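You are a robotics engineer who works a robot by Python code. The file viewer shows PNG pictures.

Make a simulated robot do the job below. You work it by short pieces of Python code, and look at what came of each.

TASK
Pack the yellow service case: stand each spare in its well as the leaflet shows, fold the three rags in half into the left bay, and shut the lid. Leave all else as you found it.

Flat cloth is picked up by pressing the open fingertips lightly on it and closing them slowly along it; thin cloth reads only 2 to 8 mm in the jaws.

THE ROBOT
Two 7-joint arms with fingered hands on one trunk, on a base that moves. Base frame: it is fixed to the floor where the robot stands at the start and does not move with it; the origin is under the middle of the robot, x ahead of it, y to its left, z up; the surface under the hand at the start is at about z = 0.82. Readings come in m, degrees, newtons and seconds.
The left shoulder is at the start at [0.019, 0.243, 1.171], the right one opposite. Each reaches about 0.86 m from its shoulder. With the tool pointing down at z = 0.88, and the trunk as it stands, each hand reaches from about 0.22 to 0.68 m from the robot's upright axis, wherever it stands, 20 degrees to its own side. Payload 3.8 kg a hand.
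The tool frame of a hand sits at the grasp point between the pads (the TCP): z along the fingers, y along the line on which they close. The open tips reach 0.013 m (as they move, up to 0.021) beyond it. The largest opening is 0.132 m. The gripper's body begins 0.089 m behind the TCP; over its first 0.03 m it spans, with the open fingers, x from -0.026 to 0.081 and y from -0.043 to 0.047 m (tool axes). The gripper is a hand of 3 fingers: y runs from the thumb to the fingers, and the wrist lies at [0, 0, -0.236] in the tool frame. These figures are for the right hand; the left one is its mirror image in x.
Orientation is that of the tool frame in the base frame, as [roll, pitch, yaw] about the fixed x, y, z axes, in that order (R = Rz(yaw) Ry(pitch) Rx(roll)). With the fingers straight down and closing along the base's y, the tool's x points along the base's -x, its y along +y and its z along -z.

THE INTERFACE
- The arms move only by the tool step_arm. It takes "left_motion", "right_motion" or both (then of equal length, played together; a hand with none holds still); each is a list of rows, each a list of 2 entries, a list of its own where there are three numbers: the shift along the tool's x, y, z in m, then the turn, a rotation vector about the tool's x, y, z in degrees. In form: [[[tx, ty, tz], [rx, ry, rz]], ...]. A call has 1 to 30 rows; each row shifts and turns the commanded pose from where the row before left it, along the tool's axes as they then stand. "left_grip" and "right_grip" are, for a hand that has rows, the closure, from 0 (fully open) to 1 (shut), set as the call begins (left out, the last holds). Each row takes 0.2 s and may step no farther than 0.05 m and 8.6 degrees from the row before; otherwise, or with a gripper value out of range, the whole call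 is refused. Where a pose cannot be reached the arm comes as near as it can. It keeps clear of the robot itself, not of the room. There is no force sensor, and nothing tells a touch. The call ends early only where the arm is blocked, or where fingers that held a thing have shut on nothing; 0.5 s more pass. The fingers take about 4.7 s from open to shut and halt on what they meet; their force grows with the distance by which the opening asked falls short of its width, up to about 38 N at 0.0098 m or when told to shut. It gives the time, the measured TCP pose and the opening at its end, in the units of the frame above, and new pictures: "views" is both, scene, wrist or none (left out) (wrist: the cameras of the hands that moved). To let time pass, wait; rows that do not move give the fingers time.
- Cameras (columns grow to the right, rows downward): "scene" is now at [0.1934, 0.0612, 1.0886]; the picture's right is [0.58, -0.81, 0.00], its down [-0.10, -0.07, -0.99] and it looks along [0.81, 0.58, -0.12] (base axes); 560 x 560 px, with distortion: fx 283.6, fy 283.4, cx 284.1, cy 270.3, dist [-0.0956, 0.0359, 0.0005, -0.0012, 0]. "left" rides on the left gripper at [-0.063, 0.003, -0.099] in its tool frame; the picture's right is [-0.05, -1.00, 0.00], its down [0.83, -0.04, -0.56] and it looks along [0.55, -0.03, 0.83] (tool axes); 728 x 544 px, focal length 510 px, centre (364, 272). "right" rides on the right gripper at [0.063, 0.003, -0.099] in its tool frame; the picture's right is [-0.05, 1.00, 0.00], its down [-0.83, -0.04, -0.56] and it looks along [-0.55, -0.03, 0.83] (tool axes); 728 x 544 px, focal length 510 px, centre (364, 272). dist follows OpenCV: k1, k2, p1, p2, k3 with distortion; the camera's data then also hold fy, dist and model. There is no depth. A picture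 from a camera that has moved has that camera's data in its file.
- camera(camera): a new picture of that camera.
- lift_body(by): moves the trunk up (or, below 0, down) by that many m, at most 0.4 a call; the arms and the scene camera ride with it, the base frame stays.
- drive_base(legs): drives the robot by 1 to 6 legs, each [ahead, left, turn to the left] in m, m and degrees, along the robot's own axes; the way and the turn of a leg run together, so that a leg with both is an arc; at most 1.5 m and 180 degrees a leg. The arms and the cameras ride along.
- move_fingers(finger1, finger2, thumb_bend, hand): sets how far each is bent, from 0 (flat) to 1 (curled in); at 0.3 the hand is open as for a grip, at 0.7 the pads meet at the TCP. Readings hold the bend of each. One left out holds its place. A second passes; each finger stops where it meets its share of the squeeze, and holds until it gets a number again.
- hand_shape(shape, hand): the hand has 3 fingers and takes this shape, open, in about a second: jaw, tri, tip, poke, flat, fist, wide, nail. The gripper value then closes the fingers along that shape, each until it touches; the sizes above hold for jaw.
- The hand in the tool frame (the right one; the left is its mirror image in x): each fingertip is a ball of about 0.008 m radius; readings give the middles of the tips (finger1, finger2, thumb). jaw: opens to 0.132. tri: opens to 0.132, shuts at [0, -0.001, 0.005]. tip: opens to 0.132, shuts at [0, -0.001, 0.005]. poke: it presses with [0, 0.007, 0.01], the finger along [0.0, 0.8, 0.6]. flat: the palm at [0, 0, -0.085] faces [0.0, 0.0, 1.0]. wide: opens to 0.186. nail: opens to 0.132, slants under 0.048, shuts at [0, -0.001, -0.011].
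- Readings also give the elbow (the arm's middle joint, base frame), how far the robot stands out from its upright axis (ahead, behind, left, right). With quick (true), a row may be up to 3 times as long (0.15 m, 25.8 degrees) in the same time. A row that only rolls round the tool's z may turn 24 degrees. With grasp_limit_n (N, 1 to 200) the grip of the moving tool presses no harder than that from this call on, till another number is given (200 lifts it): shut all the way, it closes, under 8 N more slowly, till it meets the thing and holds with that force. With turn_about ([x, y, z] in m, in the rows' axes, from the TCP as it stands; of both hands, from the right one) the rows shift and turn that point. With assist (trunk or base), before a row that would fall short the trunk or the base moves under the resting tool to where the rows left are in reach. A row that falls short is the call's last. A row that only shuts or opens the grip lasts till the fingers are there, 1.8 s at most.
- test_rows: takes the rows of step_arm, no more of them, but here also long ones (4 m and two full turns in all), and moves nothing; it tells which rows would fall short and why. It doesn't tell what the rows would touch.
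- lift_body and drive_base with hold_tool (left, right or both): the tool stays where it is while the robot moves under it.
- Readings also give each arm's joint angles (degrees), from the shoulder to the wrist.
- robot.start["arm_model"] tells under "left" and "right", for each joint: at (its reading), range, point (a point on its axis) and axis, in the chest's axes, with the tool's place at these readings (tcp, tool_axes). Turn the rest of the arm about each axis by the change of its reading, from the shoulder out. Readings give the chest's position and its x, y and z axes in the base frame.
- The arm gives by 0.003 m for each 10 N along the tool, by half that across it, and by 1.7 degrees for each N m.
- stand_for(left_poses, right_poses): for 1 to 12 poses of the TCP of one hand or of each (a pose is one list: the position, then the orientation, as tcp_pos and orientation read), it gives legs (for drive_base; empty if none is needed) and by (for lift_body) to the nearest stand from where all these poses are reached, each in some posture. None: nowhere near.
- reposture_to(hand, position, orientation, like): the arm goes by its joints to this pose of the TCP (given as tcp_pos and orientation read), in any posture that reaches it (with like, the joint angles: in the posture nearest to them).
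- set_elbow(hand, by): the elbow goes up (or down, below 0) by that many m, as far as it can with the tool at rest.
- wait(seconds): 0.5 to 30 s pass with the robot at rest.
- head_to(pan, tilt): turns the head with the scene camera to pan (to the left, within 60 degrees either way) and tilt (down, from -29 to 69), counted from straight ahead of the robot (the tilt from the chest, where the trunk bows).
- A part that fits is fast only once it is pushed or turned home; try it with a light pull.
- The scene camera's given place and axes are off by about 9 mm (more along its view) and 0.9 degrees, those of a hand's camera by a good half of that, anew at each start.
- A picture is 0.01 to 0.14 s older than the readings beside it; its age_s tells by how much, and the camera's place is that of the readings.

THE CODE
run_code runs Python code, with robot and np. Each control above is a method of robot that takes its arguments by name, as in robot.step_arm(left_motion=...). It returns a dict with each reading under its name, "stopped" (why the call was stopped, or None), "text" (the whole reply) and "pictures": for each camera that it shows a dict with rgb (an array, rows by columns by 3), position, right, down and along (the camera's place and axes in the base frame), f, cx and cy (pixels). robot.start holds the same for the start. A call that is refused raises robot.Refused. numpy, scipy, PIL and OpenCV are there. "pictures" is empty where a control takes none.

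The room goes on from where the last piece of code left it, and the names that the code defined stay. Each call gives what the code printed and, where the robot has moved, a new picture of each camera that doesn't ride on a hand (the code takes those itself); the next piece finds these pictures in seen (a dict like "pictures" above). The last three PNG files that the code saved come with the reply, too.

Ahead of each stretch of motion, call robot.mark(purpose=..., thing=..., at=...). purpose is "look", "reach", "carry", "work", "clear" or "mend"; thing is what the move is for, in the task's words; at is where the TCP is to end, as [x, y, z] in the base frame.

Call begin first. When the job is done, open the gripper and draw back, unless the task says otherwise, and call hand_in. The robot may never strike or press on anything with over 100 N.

Request:
begin()

```text
The code runs in /workdir/runs/start0.
time_s: 0.0
left_tcp_pos: [0.3423, 0.4772, 1.1458]
left_orientation: [-179.8, -0.4, -179.8]
left_grip_width: 0.1318
left_shape: jaw
left_bend: [0.3, 0.3, 0.3]
left_fingertips: [[-0.0121, 0.0737, 0.0056], [0.0121, 0.0739, 0.0052], [0.0003, -0.0746, 0.0033]]
left_joint angles: [20.1, 122.3, -1.2, 97.6, -56.8, 94.4, -78.1]
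left_elbow: [0.049, 0.5139, 1.3451]
right_tcp_pos: [0.4328, 0.0673, 1.1172]
right_orientation: [179.7, -0.2, 179.6]
right_grip_width: 0.1318
right_shape: jaw
right_bend: [0.3, 0.3, 0.3]
right_fingertips: [[0.0119, 0.0734, 0.0047], [-0.0125, 0.0742, 0.0048], [-0.0002, -0.0749, 0.0044]]
right_joint angles: [118.6, 27.3, -72.9, 76.7, 109.3, -96.8, -13.0]
right_elbow: [0.3378, -0.2139, 1.308]
trunk travel left (down, up): [-0.47, 0.011]
robot x, y, heading: [-0.0011, 0.0002, -0.0]
stands out: [0.48, 0.28, 0.58, 0.3]
chest position: [-0.0073, -0.0001, 1.1746]
chest axes: [[0.9844, 0.0, -0.1757], [0.0, 1.0, 0.0], [0.1757, 0.0, 0.9844]]
head pan, tilt: [35.6, 7.0]
at 0 s; pictures: scene
```

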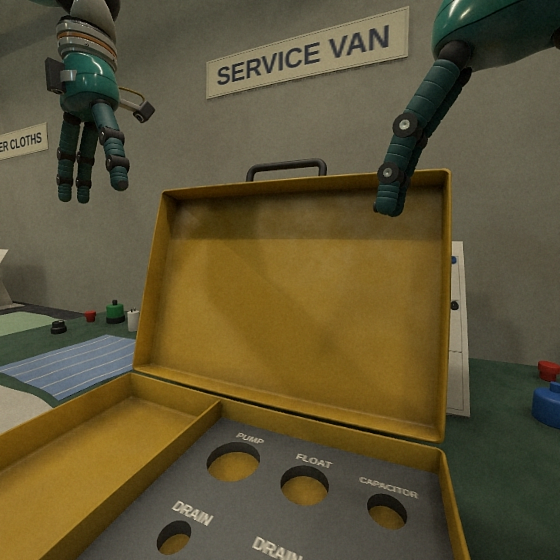

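```python
import json
from PIL import Image
print(robot.start.keys())
print(robot.start['text'] if 'text' in robot.start else '')
print(json.dumps(robot.start['arm_model'],default=lambda o:np.asarray(o).tolist()))
for c in ['left','right']:
    r=robot.camera(camera=c)
    p=r['pictures'][c]
    print(c,{k:v for k,v in p.items() if k!='rgb'})
    Image.fromarray(p['rgb']).save(f'{c}0.png')
print({k:v for k,v in robot.start['pictures']['scene'].items() if k!='rgb'})
```

```text
dict_keys(['stopped', 'text', 'time_s', 'left_tcp_pos', 'left_orientation', 'left_grip_width', 'left_shape', 'left_bend', 'left_fingertips', 'left_joint angles', 'left_elbow', 'right_tcp_pos', 'right_orientation', 'right_grip_width', 'right_shape', 'right_bend', 'right_fingertips', 'right_joint angles', 'right_elbow', 'trunk travel left (down, up)', 'robot x, y, heading', 'stands out', 'chest position', 'chest axes', 'head pan, tilt', 'pictures', 'arm_model'])
time_s: 0.0
left_tcp_pos: [0.3423, 0.4772, 1.1458]
left_orientation: [-179.8, -0.4, -179.8]
left_grip_width: 0.1318
left_shape: jaw
left_bend: [0.3, 0.3, 0.3]
left_fingertips: [[-0.0121, 0.0737, 0.0056], [0.0121, 0.0739, 0.0052], [0.0003, -0.0746, 0.0033]]
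left_joint angles: [20.1, 122.3, -1.2, 97.6, -56.8, 94.4, -78.1]
left_elbow: [0.049, 0.5139, 1.3451]
right_tcp_pos: [0.4328, 0.0673, 1.1172]
right_orientation: [179.7, -0.2, 179.6]
right_grip_width: 0.1318
right_shape: jaw
right_bend: [0.3, 0.3, 0.3]
right_fingertips: [[0.0119, 0.0734, 0.0047], [-0.0125, 0.0742, 0.0048], [-0.0002, -0.0749, 0.0044]]
right_joint angles: [118.6, 27.3, -72.9, 76.7, 109.3, -96.8, -13.0]
right_elbow: [0.3378, -0.2139, 1.308]
trunk travel left (down, up): [-0.47, 0.011]
robot x, y, heading: [-0.0011, 0.0002, -0.0]
stands out: [0.48, 0.28, 0.58, 0.3]
chest position: [-0.0073, -0.0001, 1.1746]
chest axes: [[0.9844, 0.0, -0.1757], [0.0, 1.0, 0.0], [0.1757, 0.0, 0.9844]]
head pan, tilt: [35.6, 7.0]
{"left": {"at": [20.12, 122.33, -1.2, 97.56, -56.82, 94.38, -78.09], "range": [[-66.0, 170.0], [-23.0, 147.0], [-147.0, 147.0], [2.0, 144.0], [-164.0, 164.0], [-115.0, 115.0], [-172.0, 172.0]], "point": [[0.02, 0.1739, 0.0], [0.027, 0.2425, 0.0012], [0.0183, 0.3247, 0.0514], [0.026, 0.5138, 0.1779], [0.1175, 0.5191, 0.2173], [0.3096, 0.4783, 0.2661], [0.3189, 0.4781, 0.2119]], "axis": [[0.0, -0.9553, -0.2955], [0.939, -0.1016, 0.3286], [0.0898, -0.8497, -0.5195], [0.3123, 0.5193, -0.7955], [-0.9493, 0.2019, -0.2409], [0.2006, 0.9792, 0.0301], [-0.1687, 0.0043, 0.9857]], "slides": [false, false, false, false, false, false, false], "tcp": [0.3495, 0.4773, 0.0331], "tool_axes": [[-0.9857, -0.0037, -0.1687], [-0.003, 1.0, -0.0049], [0.1687, -0.0043, -0.9857]]}, "right": {"at": [118.61, 27.29, -72.9, 76.66, 109.25, -96.76, -13.0], "range": [[-66.0, 170.0], [-23.0, 147.0], [-147.0, 147.0], [2.0, 144.0], [-164.0, 164.0], [-115.0, 115.0], [-172.0, 172.0]], "point": [[0.02, -0.1739, 0.0], [0.0379, -0.234, 0.0288], [0.1215, -0.2367, 0.0774], [0.3168, -0.2135, 0.192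], [0.3612, -0.1292, 0.2214], [0.4028, 0.0662, 0.2538], [0.4123, 0.0664, 0.1996]], "axis": [[0.0, -0.9553, 0.2955], [0.4788, -0.2594, -0.8387], [0.8643, -0.0282, 0.5021], [-0.5029, -0.0359, 0.8636], [0.2056, 0.9655, 0.1598], [0.9584, -0.2317, 0.1667], [0.1724, 0.0045, -0.985]], "slides": [false, false, false, false, false, false, false], "tcp": [0.4435, 0.0672, 0.0209], "tool_axes": [[-0.985, 0.0069, -0.1723], [0.006, 1.0, 0.0056], [0.1724, 0.0045, -0.985]]}}
left {'position': array([0.4063, 0.4814, 1.2438]), 'right': array([ 0.0552, -0.9984,  0.0058]), 'down': array([-0.8271, -0.0425,  0.5604]), 'along': array([-0.5593, -0.0357, -0.8283]), 'f': 510.0, 'cx': 364.0, 'cy': 272.0, 'age_s': 0.07}
right {'position': array([0.3707, 0.0703, 1.2166]), 'right': array([0.0592, 0.9983, 0.0026]), 'down': array([ 0.8317, -0.0508,  0.5531]), 'along': array([ 0.5522, -0.0306, -0.8331]), 'f': 510.0, 'cx': 364.0, 'cy': 272.0, 'age_s': 0.101}
{'position': array([0.1934, 0.0612, 1.0886]), 'right': array([ 0.5825, -0.8129,  0.    ]), 'down': array([-0.0991, -0.071 , -0.9925]), 'along': array([ 0.8068,  0.5781, -0.1219]), 'f': 283.6, 'cx': 284.1, 'cy': 270.3, 'fy': 283.4, 'dist': array([-0.0956,  0.0359,  0.0005, -0.0012,  0.    ]), 'model': 'radial', 'age_s': 0.103}
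at 0 s; pictures: left0.png, right0.png
```

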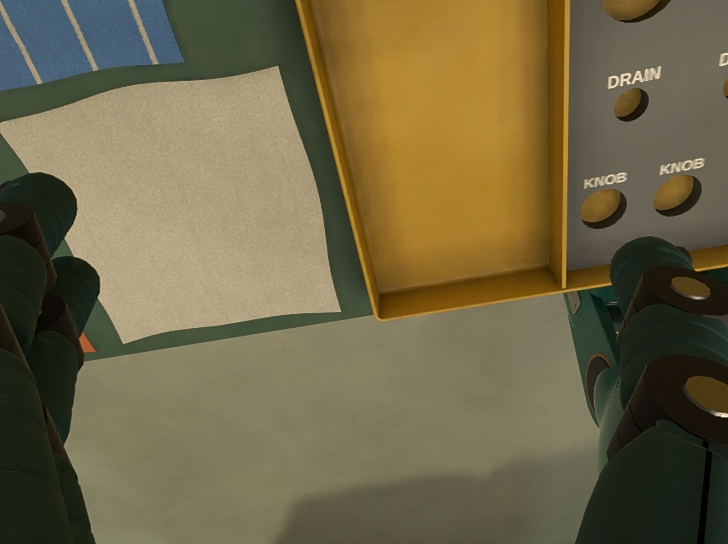

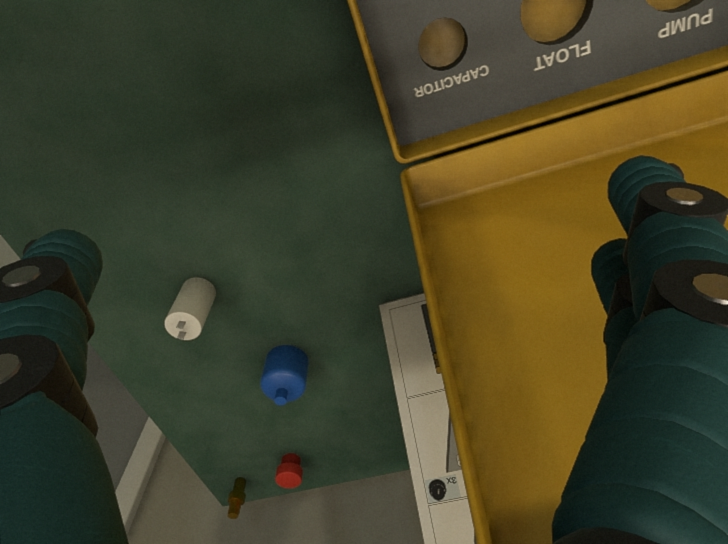

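```python
import cv2, pickle
from scipy.spatial.transform import Rotation as Rot
P={}
P['s0']=robot.start['pictures']['scene']
def keep(name,p,scale=1):
    P[name]=p
    im=Image.fromarray(p['rgb'])
    if scale!=1: im=im.resize((int(im.width*scale),int(im.height*scale)),Image.LANCZOS)
    im.save(name+'.png')
P['l0']=robot.camera(camera='left')['pictures']['left']
P['r0']=robot.camera(camera='right')['pictures']['right']
robot.mark(purpose='look',thing='bench with the spares, rags and leaflet',at=[0.43,0.07,1.12])
r=robot.head_to(pan=0,tilt=28); keep('s1',r['pictures']['scene'],2)
r=robot.head_to(pan=58,tilt=28); keep('s2',r['pictures']['scene'],2)
```

```text
at 3 s; pictures: scene, s1.png, s2.png
```

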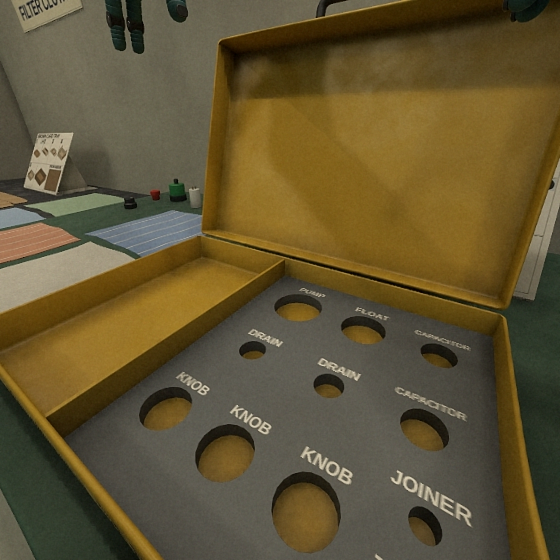

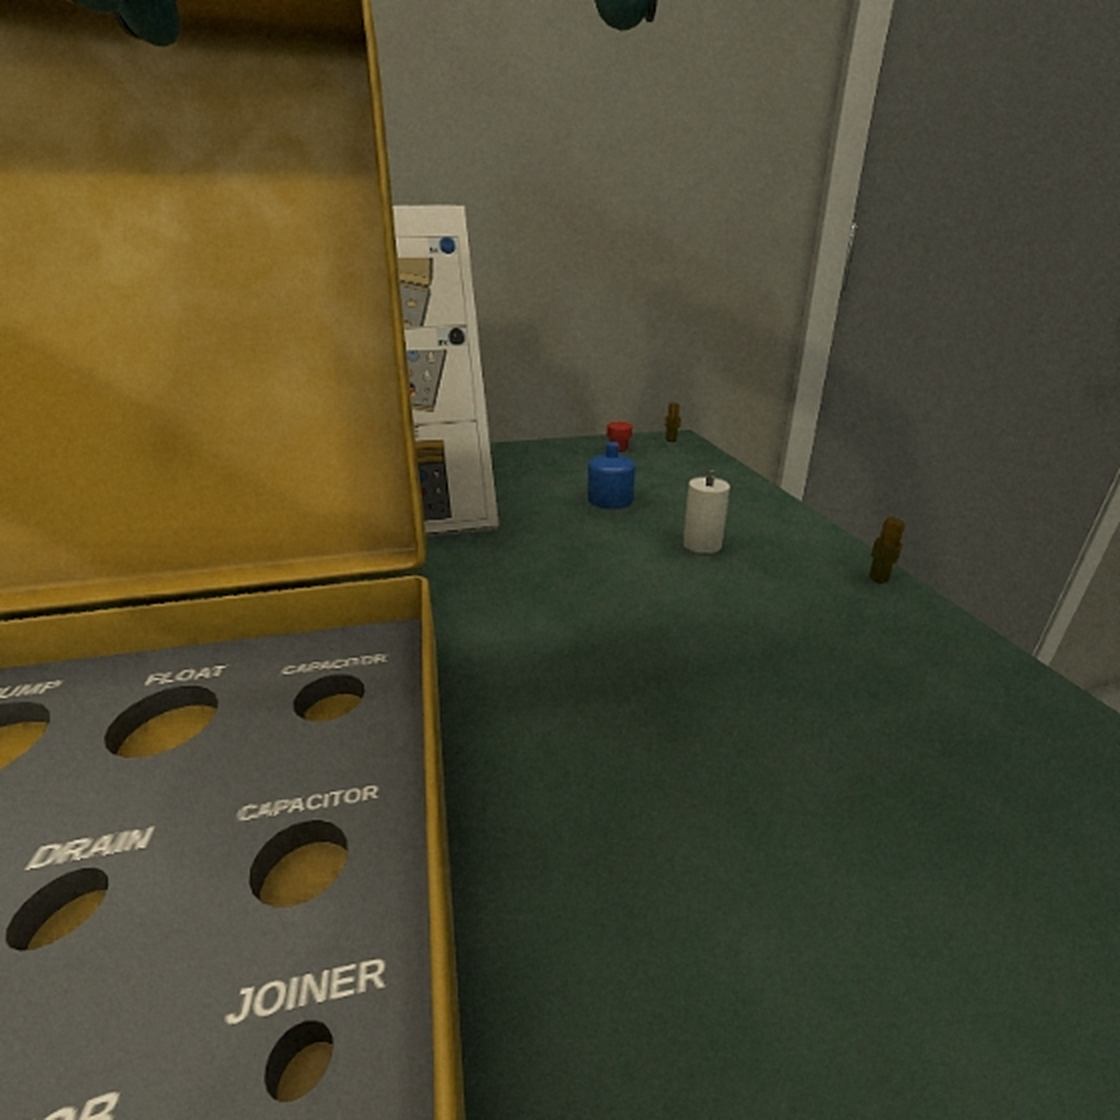

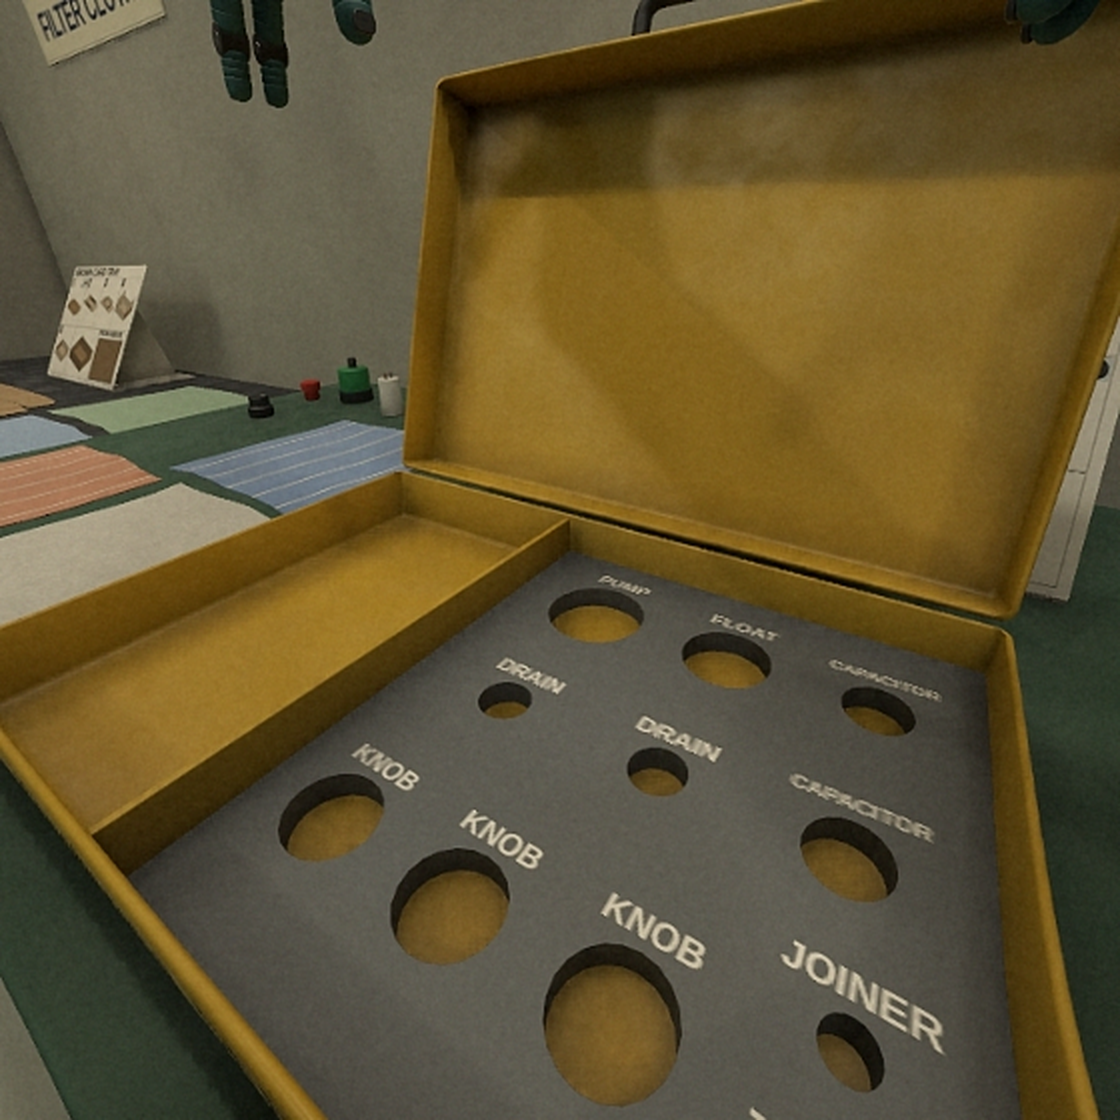

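```python
def ray(p,u,v):
    if 'dist' in p:
        K=np.array([[p['f'],0,p['cx']],[0,p['fy'],p['cy']],[0,0,1]])
        xy=cv2.undistortPointsIter(np.array([[[u,v]]],float),K,np.array(p['dist']),None,None,(3,100,1e-9))[0,0]
    else:
        xy=np.array([(u-p['cx'])/p['f'],(v-p['cy'])/p['f']])
    d=p['along']+xy[0]*p['right']+xy[1]*p['down']
    return np.array(p['position']),d/np.linalg.norm(d)
def onz(p,u,v,z):
    if isinstance(p,str): p=P[p]
    o,d=ray(p,u,v); return o+d*(z-o[2])/d[2]
def proj(p,X):
    if isinstance(p,str): p=P[p]
    X=np.atleast_2d(X)-p['position']
    x=X@p['right']/(X@p['along']); y=X@p['down']/(X@p['along'])
    if 'dist' in p:
        k1,k2,p1,p2,k3=p['dist']; r2=x*x+y*y; f=1+k1*r2+k2*r2*r2+k3*r2**3
        x,y=x*f+2*p1*x*y+p2*(r2+2*x*x), y*f+p1*(r2+2*y*y)+2*p2*x*y
        return np.c_[x*p['f']+p['cx'],y*p['fy']+p['cy']]
    return np.c_[x*p['f']+p['cx'],y*p['f']+p['cy']]
def tri(*obs):
    A=np.zeros((3,3));b=np.zeros(3);R=[]
    for n,u,v in obs:
        o,d=ray(P[n],u,v);M=np.eye(3)-np.outer(d,d);A+=M;b+=M@o;R.append((o,M))
    X=np.linalg.solve(A,b)
    return X.round(4),[round(float(np.linalg.norm(M@(X-o))),4) for o,M in R]
np.set_printoptions(precision=4,suppress=True,linewidth=160)
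for n in ['s0','s1','s2']: print(n,P[n]['position'],P[n]['along'])
print('cap well',tri(('s1',328/2,697/2),('s2',878/2,711/2),('r0',442,42)))
print('knob1 well',tri(('s2',331/2,817/2),('l0',604,208)))
print('drain1 well',tri(('s2',505/2,700/2),('l0',631,105)))
print('box back right corner',tri(('s1',426/2,578/2),('s2',1008/2,628/2),('r0',401,162)))
print('divider front',tri(('s2',92/2,832/2),('l0',565,289)))
print('float top',tri(('s1',612/2,444/2),('r0',280,398)))
print('cap top',tri(('s1',708/2,483/2),('r0',183,326)))
print('lid top right',tri(('s0',447,171),('s1',368/2,2/2)))
for nm,u,v in [('cap',703,545),('float',610,500),('drain',620,447),('j1',672,440),('j2',880,579),('table corner',692,431),('edge',1118,708),('leaflet br',498,527)]:
    print(nm,onz('s1',u/2,v/2,0.82))
for nm,u,v in [('knob',260,414),('drain',311,399),('pump',356,399),('cap',391,413),('blue',170,468),('blue',349,421),('blue',280,510),('white',180,484),('or',160,481),('or',82,446),('leaf2',113,388)]:
    print(nm,onz('s2',u/2,v/2,0.82))
for u,v in [(279,66),(341,311),(124,343),(0,123),(184,62),(95,351),(370,316)]:
    print(onz('l0',u,v,0.82))
```

```text
s0 [0.1934 0.0612 1.0886] [ 0.8068  0.5781 -0.1219]
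s1 [ 0.2105 -0.0001  1.0501] [ 0.8829 -0.0005 -0.4696]
s2 [0.1795 0.0733 1.0501] [ 0.6163  0.6321 -0.4697]
cap well (array([0.4313, 0.118 , 0.8447]), [0.008, 0.0084, 0.0039])
knob1 well (array([0.2117, 0.2531, 0.8356]), [0.0011, 0.0011])
drain1 well (array([0.3061, 0.2584, 0.8365]), [0.0055, 0.0055])
box back right corner (array([0.5049, 0.0835, 0.873 ]), [0.0053, 0.0088, 0.0061])
divider front (array([0.1413, 0.2799, 0.8661]), [0.0005, 0.0005])
float top (array([ 0.7419, -0.0379,  0.8726]), [0.0055, 0.0055])
cap top (array([ 0.6498, -0.1117,  0.8689]), [0.0063, 0.0063])
lid top right (array([0.5716, 0.0988, 1.1641]), [0.001, 0.001])
cap [ 0.635  -0.1158  0.82  ]
float [ 0.7296 -0.0422  0.82  ]
drain [ 0.8944 -0.0658  0.82  ]
j1 [ 0.9239 -0.1365  0.82  ]
j2 [ 0.5788 -0.2457  0.82  ]
table corner [ 0.9646 -0.171   0.82  ]
edge [ 0.4364 -0.3196  0.82  ]
leaflet br [0.6694 0.0632 0.82  ]
knob [0.4312 1.0231 0.82  ]
drain [0.5269 1.0567 0.82  ]
pump [0.5806 0.9967 0.82  ]
cap [0.578  0.8708 0.82  ]
blue [0.2691 0.8502 0.82  ]
blue [0.5125 0.8772 0.82  ]
blue [0.3231 0.6273 0.82  ]
white [0.2656 0.7819 0.82  ]
or [0.2507 0.8098 0.82  ]
or [0.1991 1.0437 0.82  ]
leaf2 [0.2893 1.4595 0.82  ]
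[0.3122 0.5408 0.82  ]
[0.0692 0.4847 0.82  ]
[0.0121 0.7224 0.82  ]
[0.2544 0.7747 0.82  ]
[0.3112 0.6149 0.82  ]
[-0.0016  0.7571  0.82  ]
[0.0639 0.4536 0.82  ]
at 3 s; pictures: none, as the robot has not moved
```

```python
robot.mark(purpose='look',thing='front wells of the case and the floor beside the bench',at=[0.43,0.07,1.12])
r=robot.head_to(pan=45,tilt=62); keep('s3',r['pictures']['scene'],2)
r=robot.head_to(pan=-45,tilt=45); keep('s4',r['pictures']['scene'],2)
```

```text
at 6 s; pictures: scene, s3.png, s4.png
```

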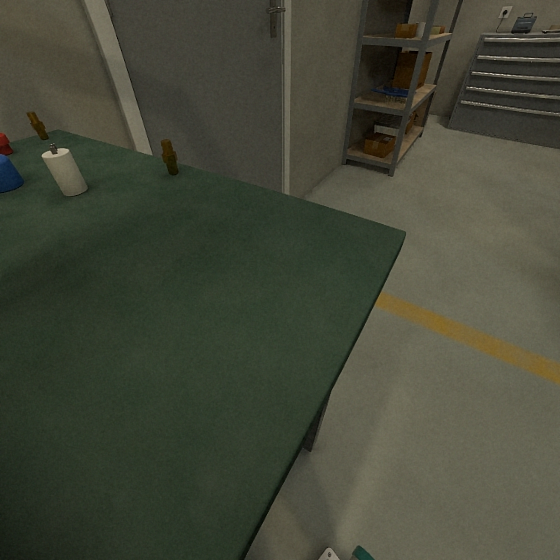

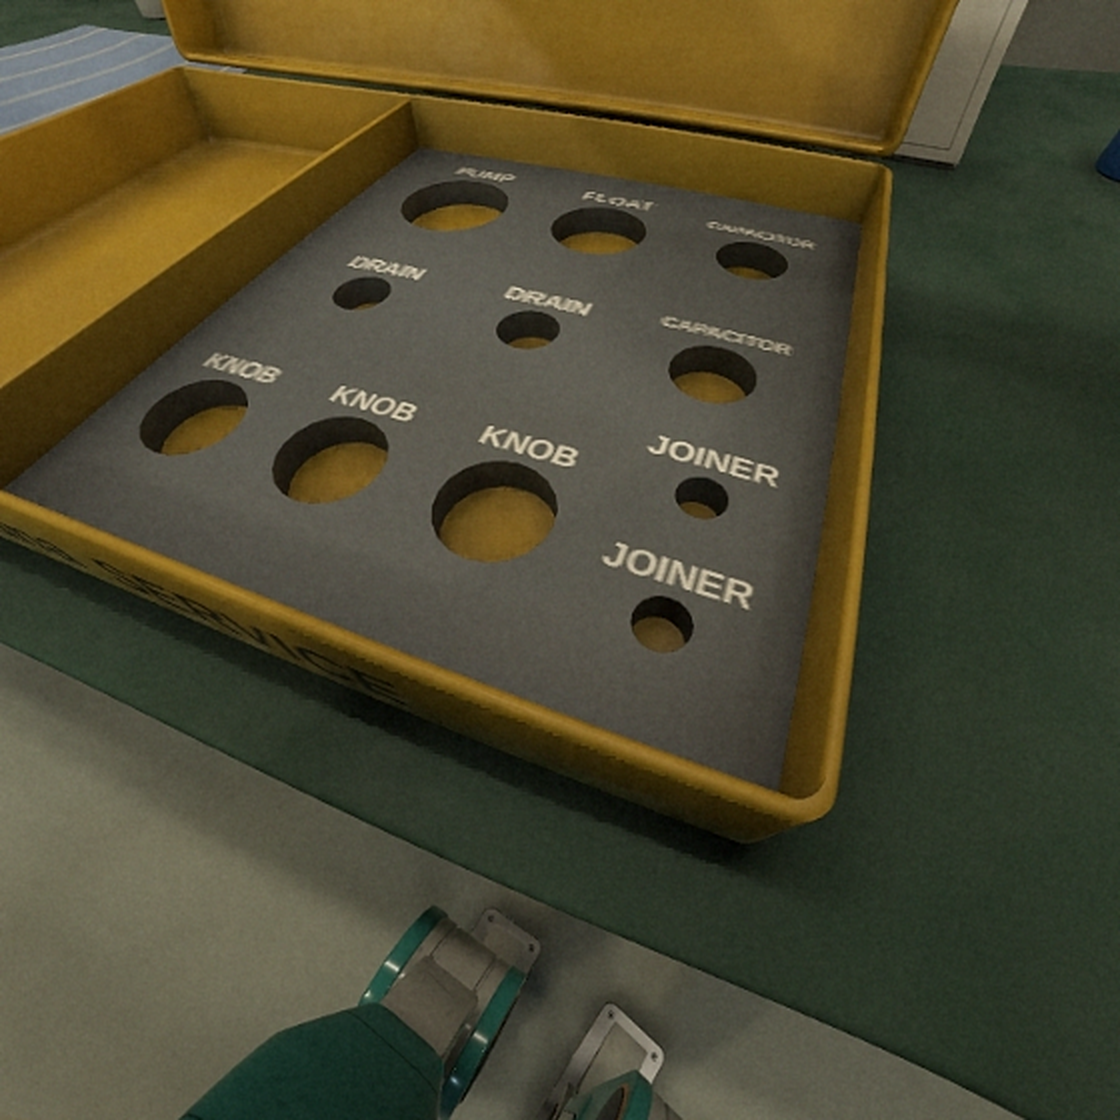

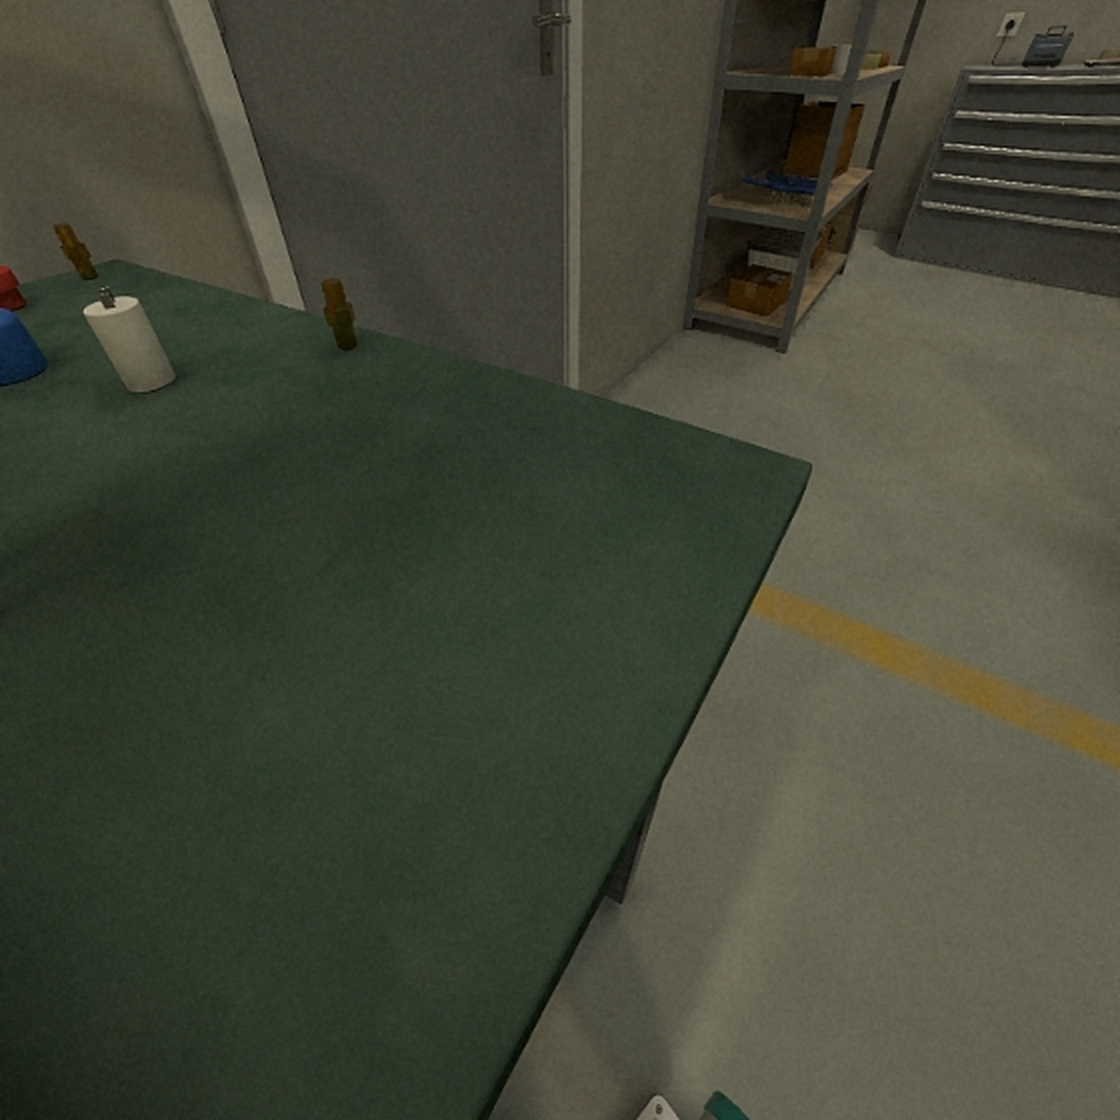

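```python
for n in ['s3','s4']: print(n,P[n]['position'],P[n]['along'])
for nm,u,v in [('front right corner',811,465),('front edge',660,780),('front edge',480,1117),('back right',116,260),('j2',346,346),('cap',151,383),('j1',88,277)]:
    print(nm,onz('s4',u/2,v/2,0.82))
for nm,u,v in [('edge',0,643),('edge',990,1118),('leaflet br',958,167)]:
    print(nm,onz('s3',u/2,v/2,0.82))
print('cap',tri(('s1',708/2,483/2),('r0',183,326),('s4',111/2,306/2)))
print('j2 top',tri(('s1',894/2,520/2),('s4',331/2,281/2)))
def crop(n,box,s=4,out='crop.png'):
    im=Image.fromarray(P[n]['rgb']).crop(box); im=im.resize((im.width*s,im.height*s),Image.BICUBIC); im.save(out)
crop('s2',(0,110,230,270),5,'c1.png')
crop('s1',(180,90,470,300),4,'c2.png')
crop('r0',(140,260,500,544),3,'c3.png')
```

```text
s3 [0.1711 0.0431 1.0032] [ 0.4452  0.3043 -0.8421]
s4 [ 0.1719 -0.0639  1.0213] [ 0.4998 -0.5001 -0.7072]
front right corner [ 0.2572 -0.3529  0.82  ]
front edge [ 0.2053 -0.1438  0.82  ]
front edge [ 0.1821 -0.0424  0.82  ]
back right [ 0.9887 -0.1635  0.82  ]
j2 [ 0.5931 -0.2363  0.82  ]
cap [ 0.6507 -0.1046  0.82  ]
j1 [ 0.9509 -0.1273  0.82  ]
edge [0.1152 0.2547 0.82  ]
edge [ 0.1892 -0.0677  0.82  ]
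leaflet br [0.7056 0.0559 0.82  ]
cap (array([ 0.6419, -0.1073,  0.8768]), [0.008, 0.0062, 0.0037])
j2 top (array([ 0.5378, -0.2157,  0.891 ]), [0.0005, 0.0005])
at 6 s; pictures: c1.png, c2.png, c3.png
```

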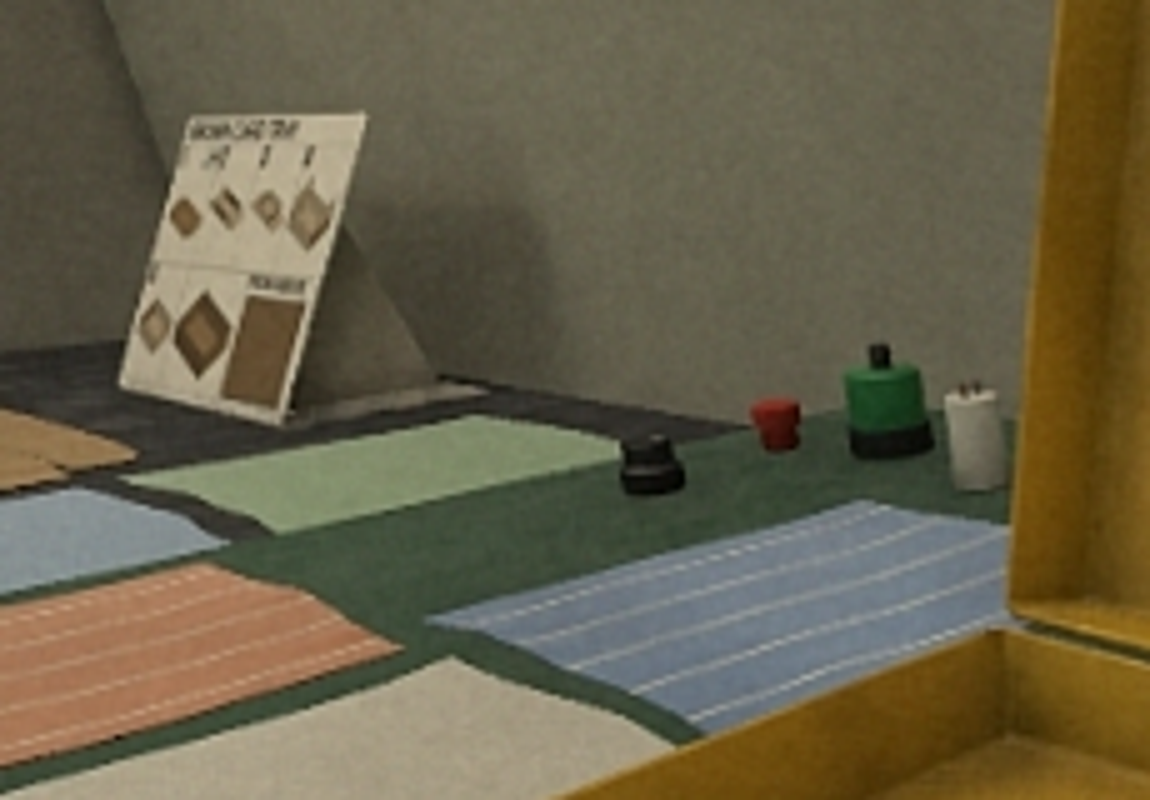

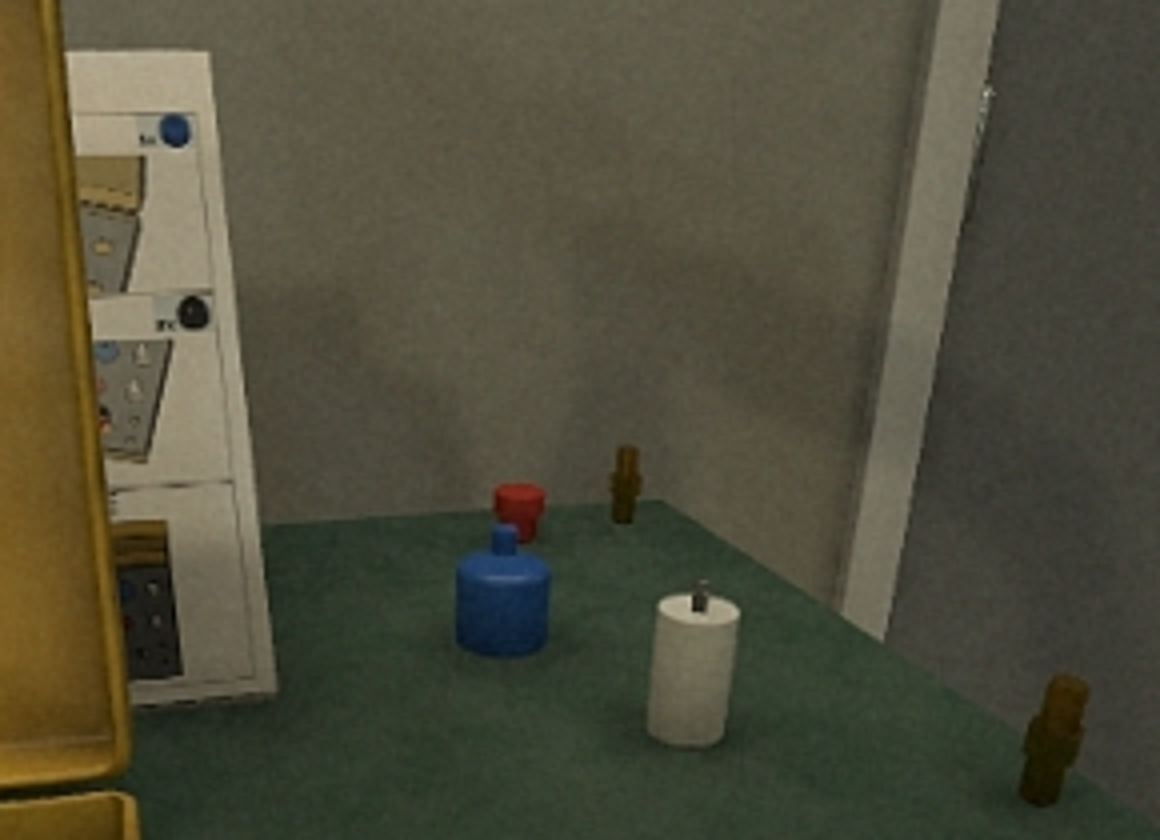

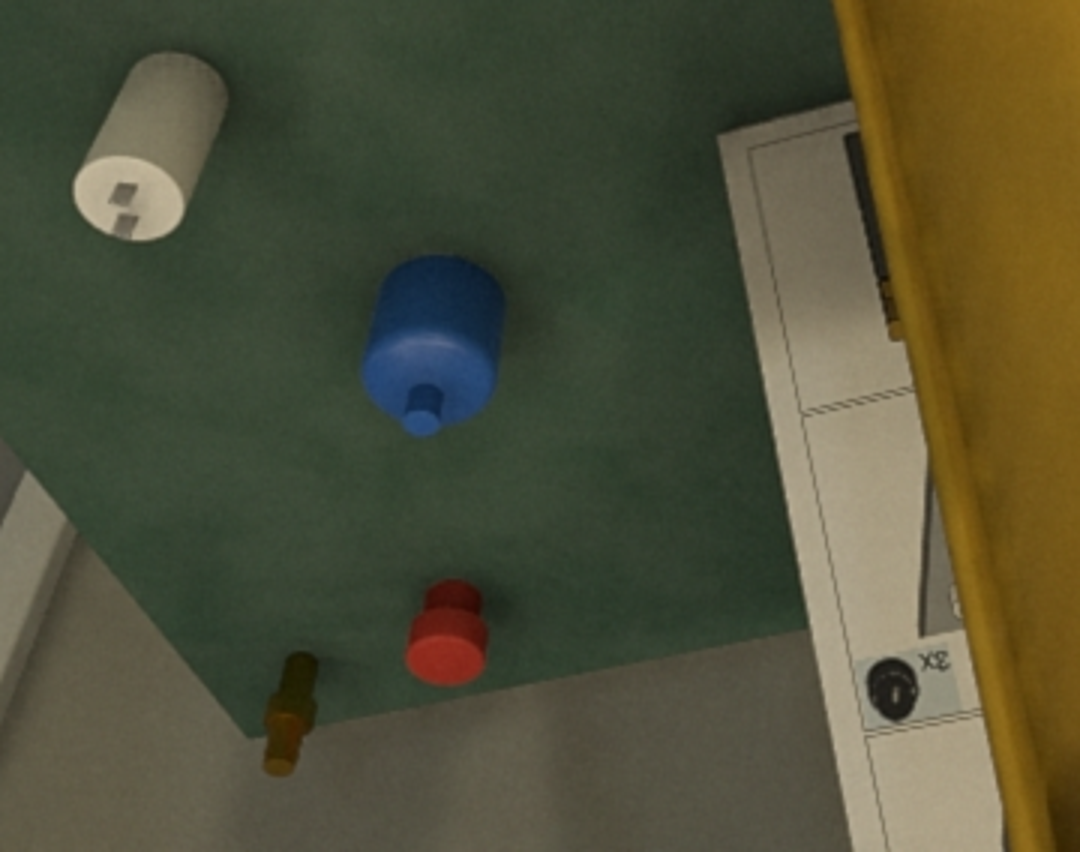

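```python
from scipy.optimize import least_squares
from scipy.ndimage import map_coordinates, gaussian_filter
WN=['pump','float','cap1','drain1','drain2','cap2','knob1','knob2','knob3','join1','join2']
px3=dict(zip(WN,[(455,206),(598,231),(752,260),(362,293),(528,329),(712,374),(194,417),(331,460),(495,511),(702,497),(662,624)]))
Wc={k:onz('s3',u/2,v/2,0.836)[:2] for k,(u,v) in px3.items()}
Wr=dict(pump=.027,float=.023,cap1=.018,cap2=.018,drain1=.012,drain2=.012,knob1=.019,knob2=.019,knob3=.019,join1=.009,join2=.009)
def rim_pts(n,c0,rmax,nang=48):
    # from a centre pixel walk outward; last place that is not foam grey
    img=gaussian_filter(P[n]['rgb'].astype(float),(0.6,0.6,0))
    out=[]
    for a in np.linspace(0,2*np.pi,nang,endpoint=False):
        pass
    return out
def holemask(n):
    img=gaussian_filter(P[n]['rgb'].astype(float),(0.5,0.5,0))
    return img
for n in ['s3','s2','s1','l0','r0']:
    img=P[n]['rgb']
print(P['s3']['rgb'][300,230],P['s3']['rgb'][236,247],P['s3']['rgb'][265,247],P['l0']['rgb'][140,640],P['r0']['rgb'][60,490],P['r0']['rgb'][42,442],P['r0']['rgb'][62,458])
# blue channel is low both on the dark wall and on the yellow floor
def contour(n,seed,R):
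    B=gaussian_filter(P[n]['rgb'][:,:,2].astype(float),0.6)
    pts=[]
    for a in np.linspace(0,2*np.pi,60,endpoint=False):
        t=np.arange(0,R,0.25); xs=seed[0]+t*np.cos(a); ys=seed[1]+t*np.sin(a)
        ok=(xs>1)&(ys>1)&(xs<B.shape[1]-2)&(ys<B.shape[0]-2)
        t,xs,ys=t[ok],xs[ok],ys[ok]
        if len(t)<12: continue
        b=map_coordinates(B,[ys,xs],order=1)
        lo=np.median(b[:8]); g=np.zeros_like(b); g[4:-4]=b[8:]-b[:-8]
        idx=np.where(g>12)[0]
        if len(idx)==0: continue
        i=idx[0]; j=i+np.argmax(g[i:i+10])
        pts.append((xs[j],ys[j]))
    return np.array(pts)
seeds={'s3':{k:(u/2,v/2) for k,(u,v) in px3.items()},
 's2':{k:(u/2,v/2) for k,(u,v) in zip(WN[:10],[(596,616),(727,660),(878,711),(505,700),(658,771),(849,859),(331,817),(450,906),(612,1024),(851,1052)])},
 's1':{k:(u/2,v/2) for k,(u,v) in dict(float=(161,721),cap1=(328,697),drain2=(57,909),cap2=(298,864),join1=(299,1061)).items()},
 's0':dict(pump=(233,461),float=(304,485),cap1=(387,511),drain1=(174,537)),
 'l0':dict(drain1=(631,105),knob1=(604,208),knob2=(677,195)),
 'r0':dict(cap1=(442,42),float=(555,15))}
RIM={}
tiles=[]
for n,sd in seeds.items():
    im=cv2.resize(P[n]['rgb'],None,fx=2,fy=2,interpolation=cv2.INTER_CUBIC)
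    for k,s in sd.items():
        pts=contour(n,s,55)
        # robust ellipse
        for it in range(4):
            e=cv2.fitEllipse(pts.astype(np.float32)); (cx,cy),(a,b),th=e
            c,s_=np.cos(np.radians(th)),np.sin(np.radians(th))
            q=(pts-[cx,cy])@np.array([[c,-s_],[s_,c]])
            d=(np.hypot(q[:,0]/(a/2),q[:,1]/(b/2))-1)*min(a,b)/2
            pts=pts[np.abs(d)<max(0.7,np.percentile(np.abs(d),88))]
        RIM[n,k]=pts
        for x,y in pts: cv2.circle(im,(int(2*x+1),int(2*y+1)),1,(255,0,0),-1)
    if n in('s3','s2','l0'): Image.fromarray(im).save(f'rim_{n}.png')
```

```text
[91 86 76] [32 28 19] [126  96  39] [115 109  93] [84 81 69] [112  88  52] [39 35 28]
at 6 s; pictures: rim_s3.png, rim_s2.png, rim_l0.png
```

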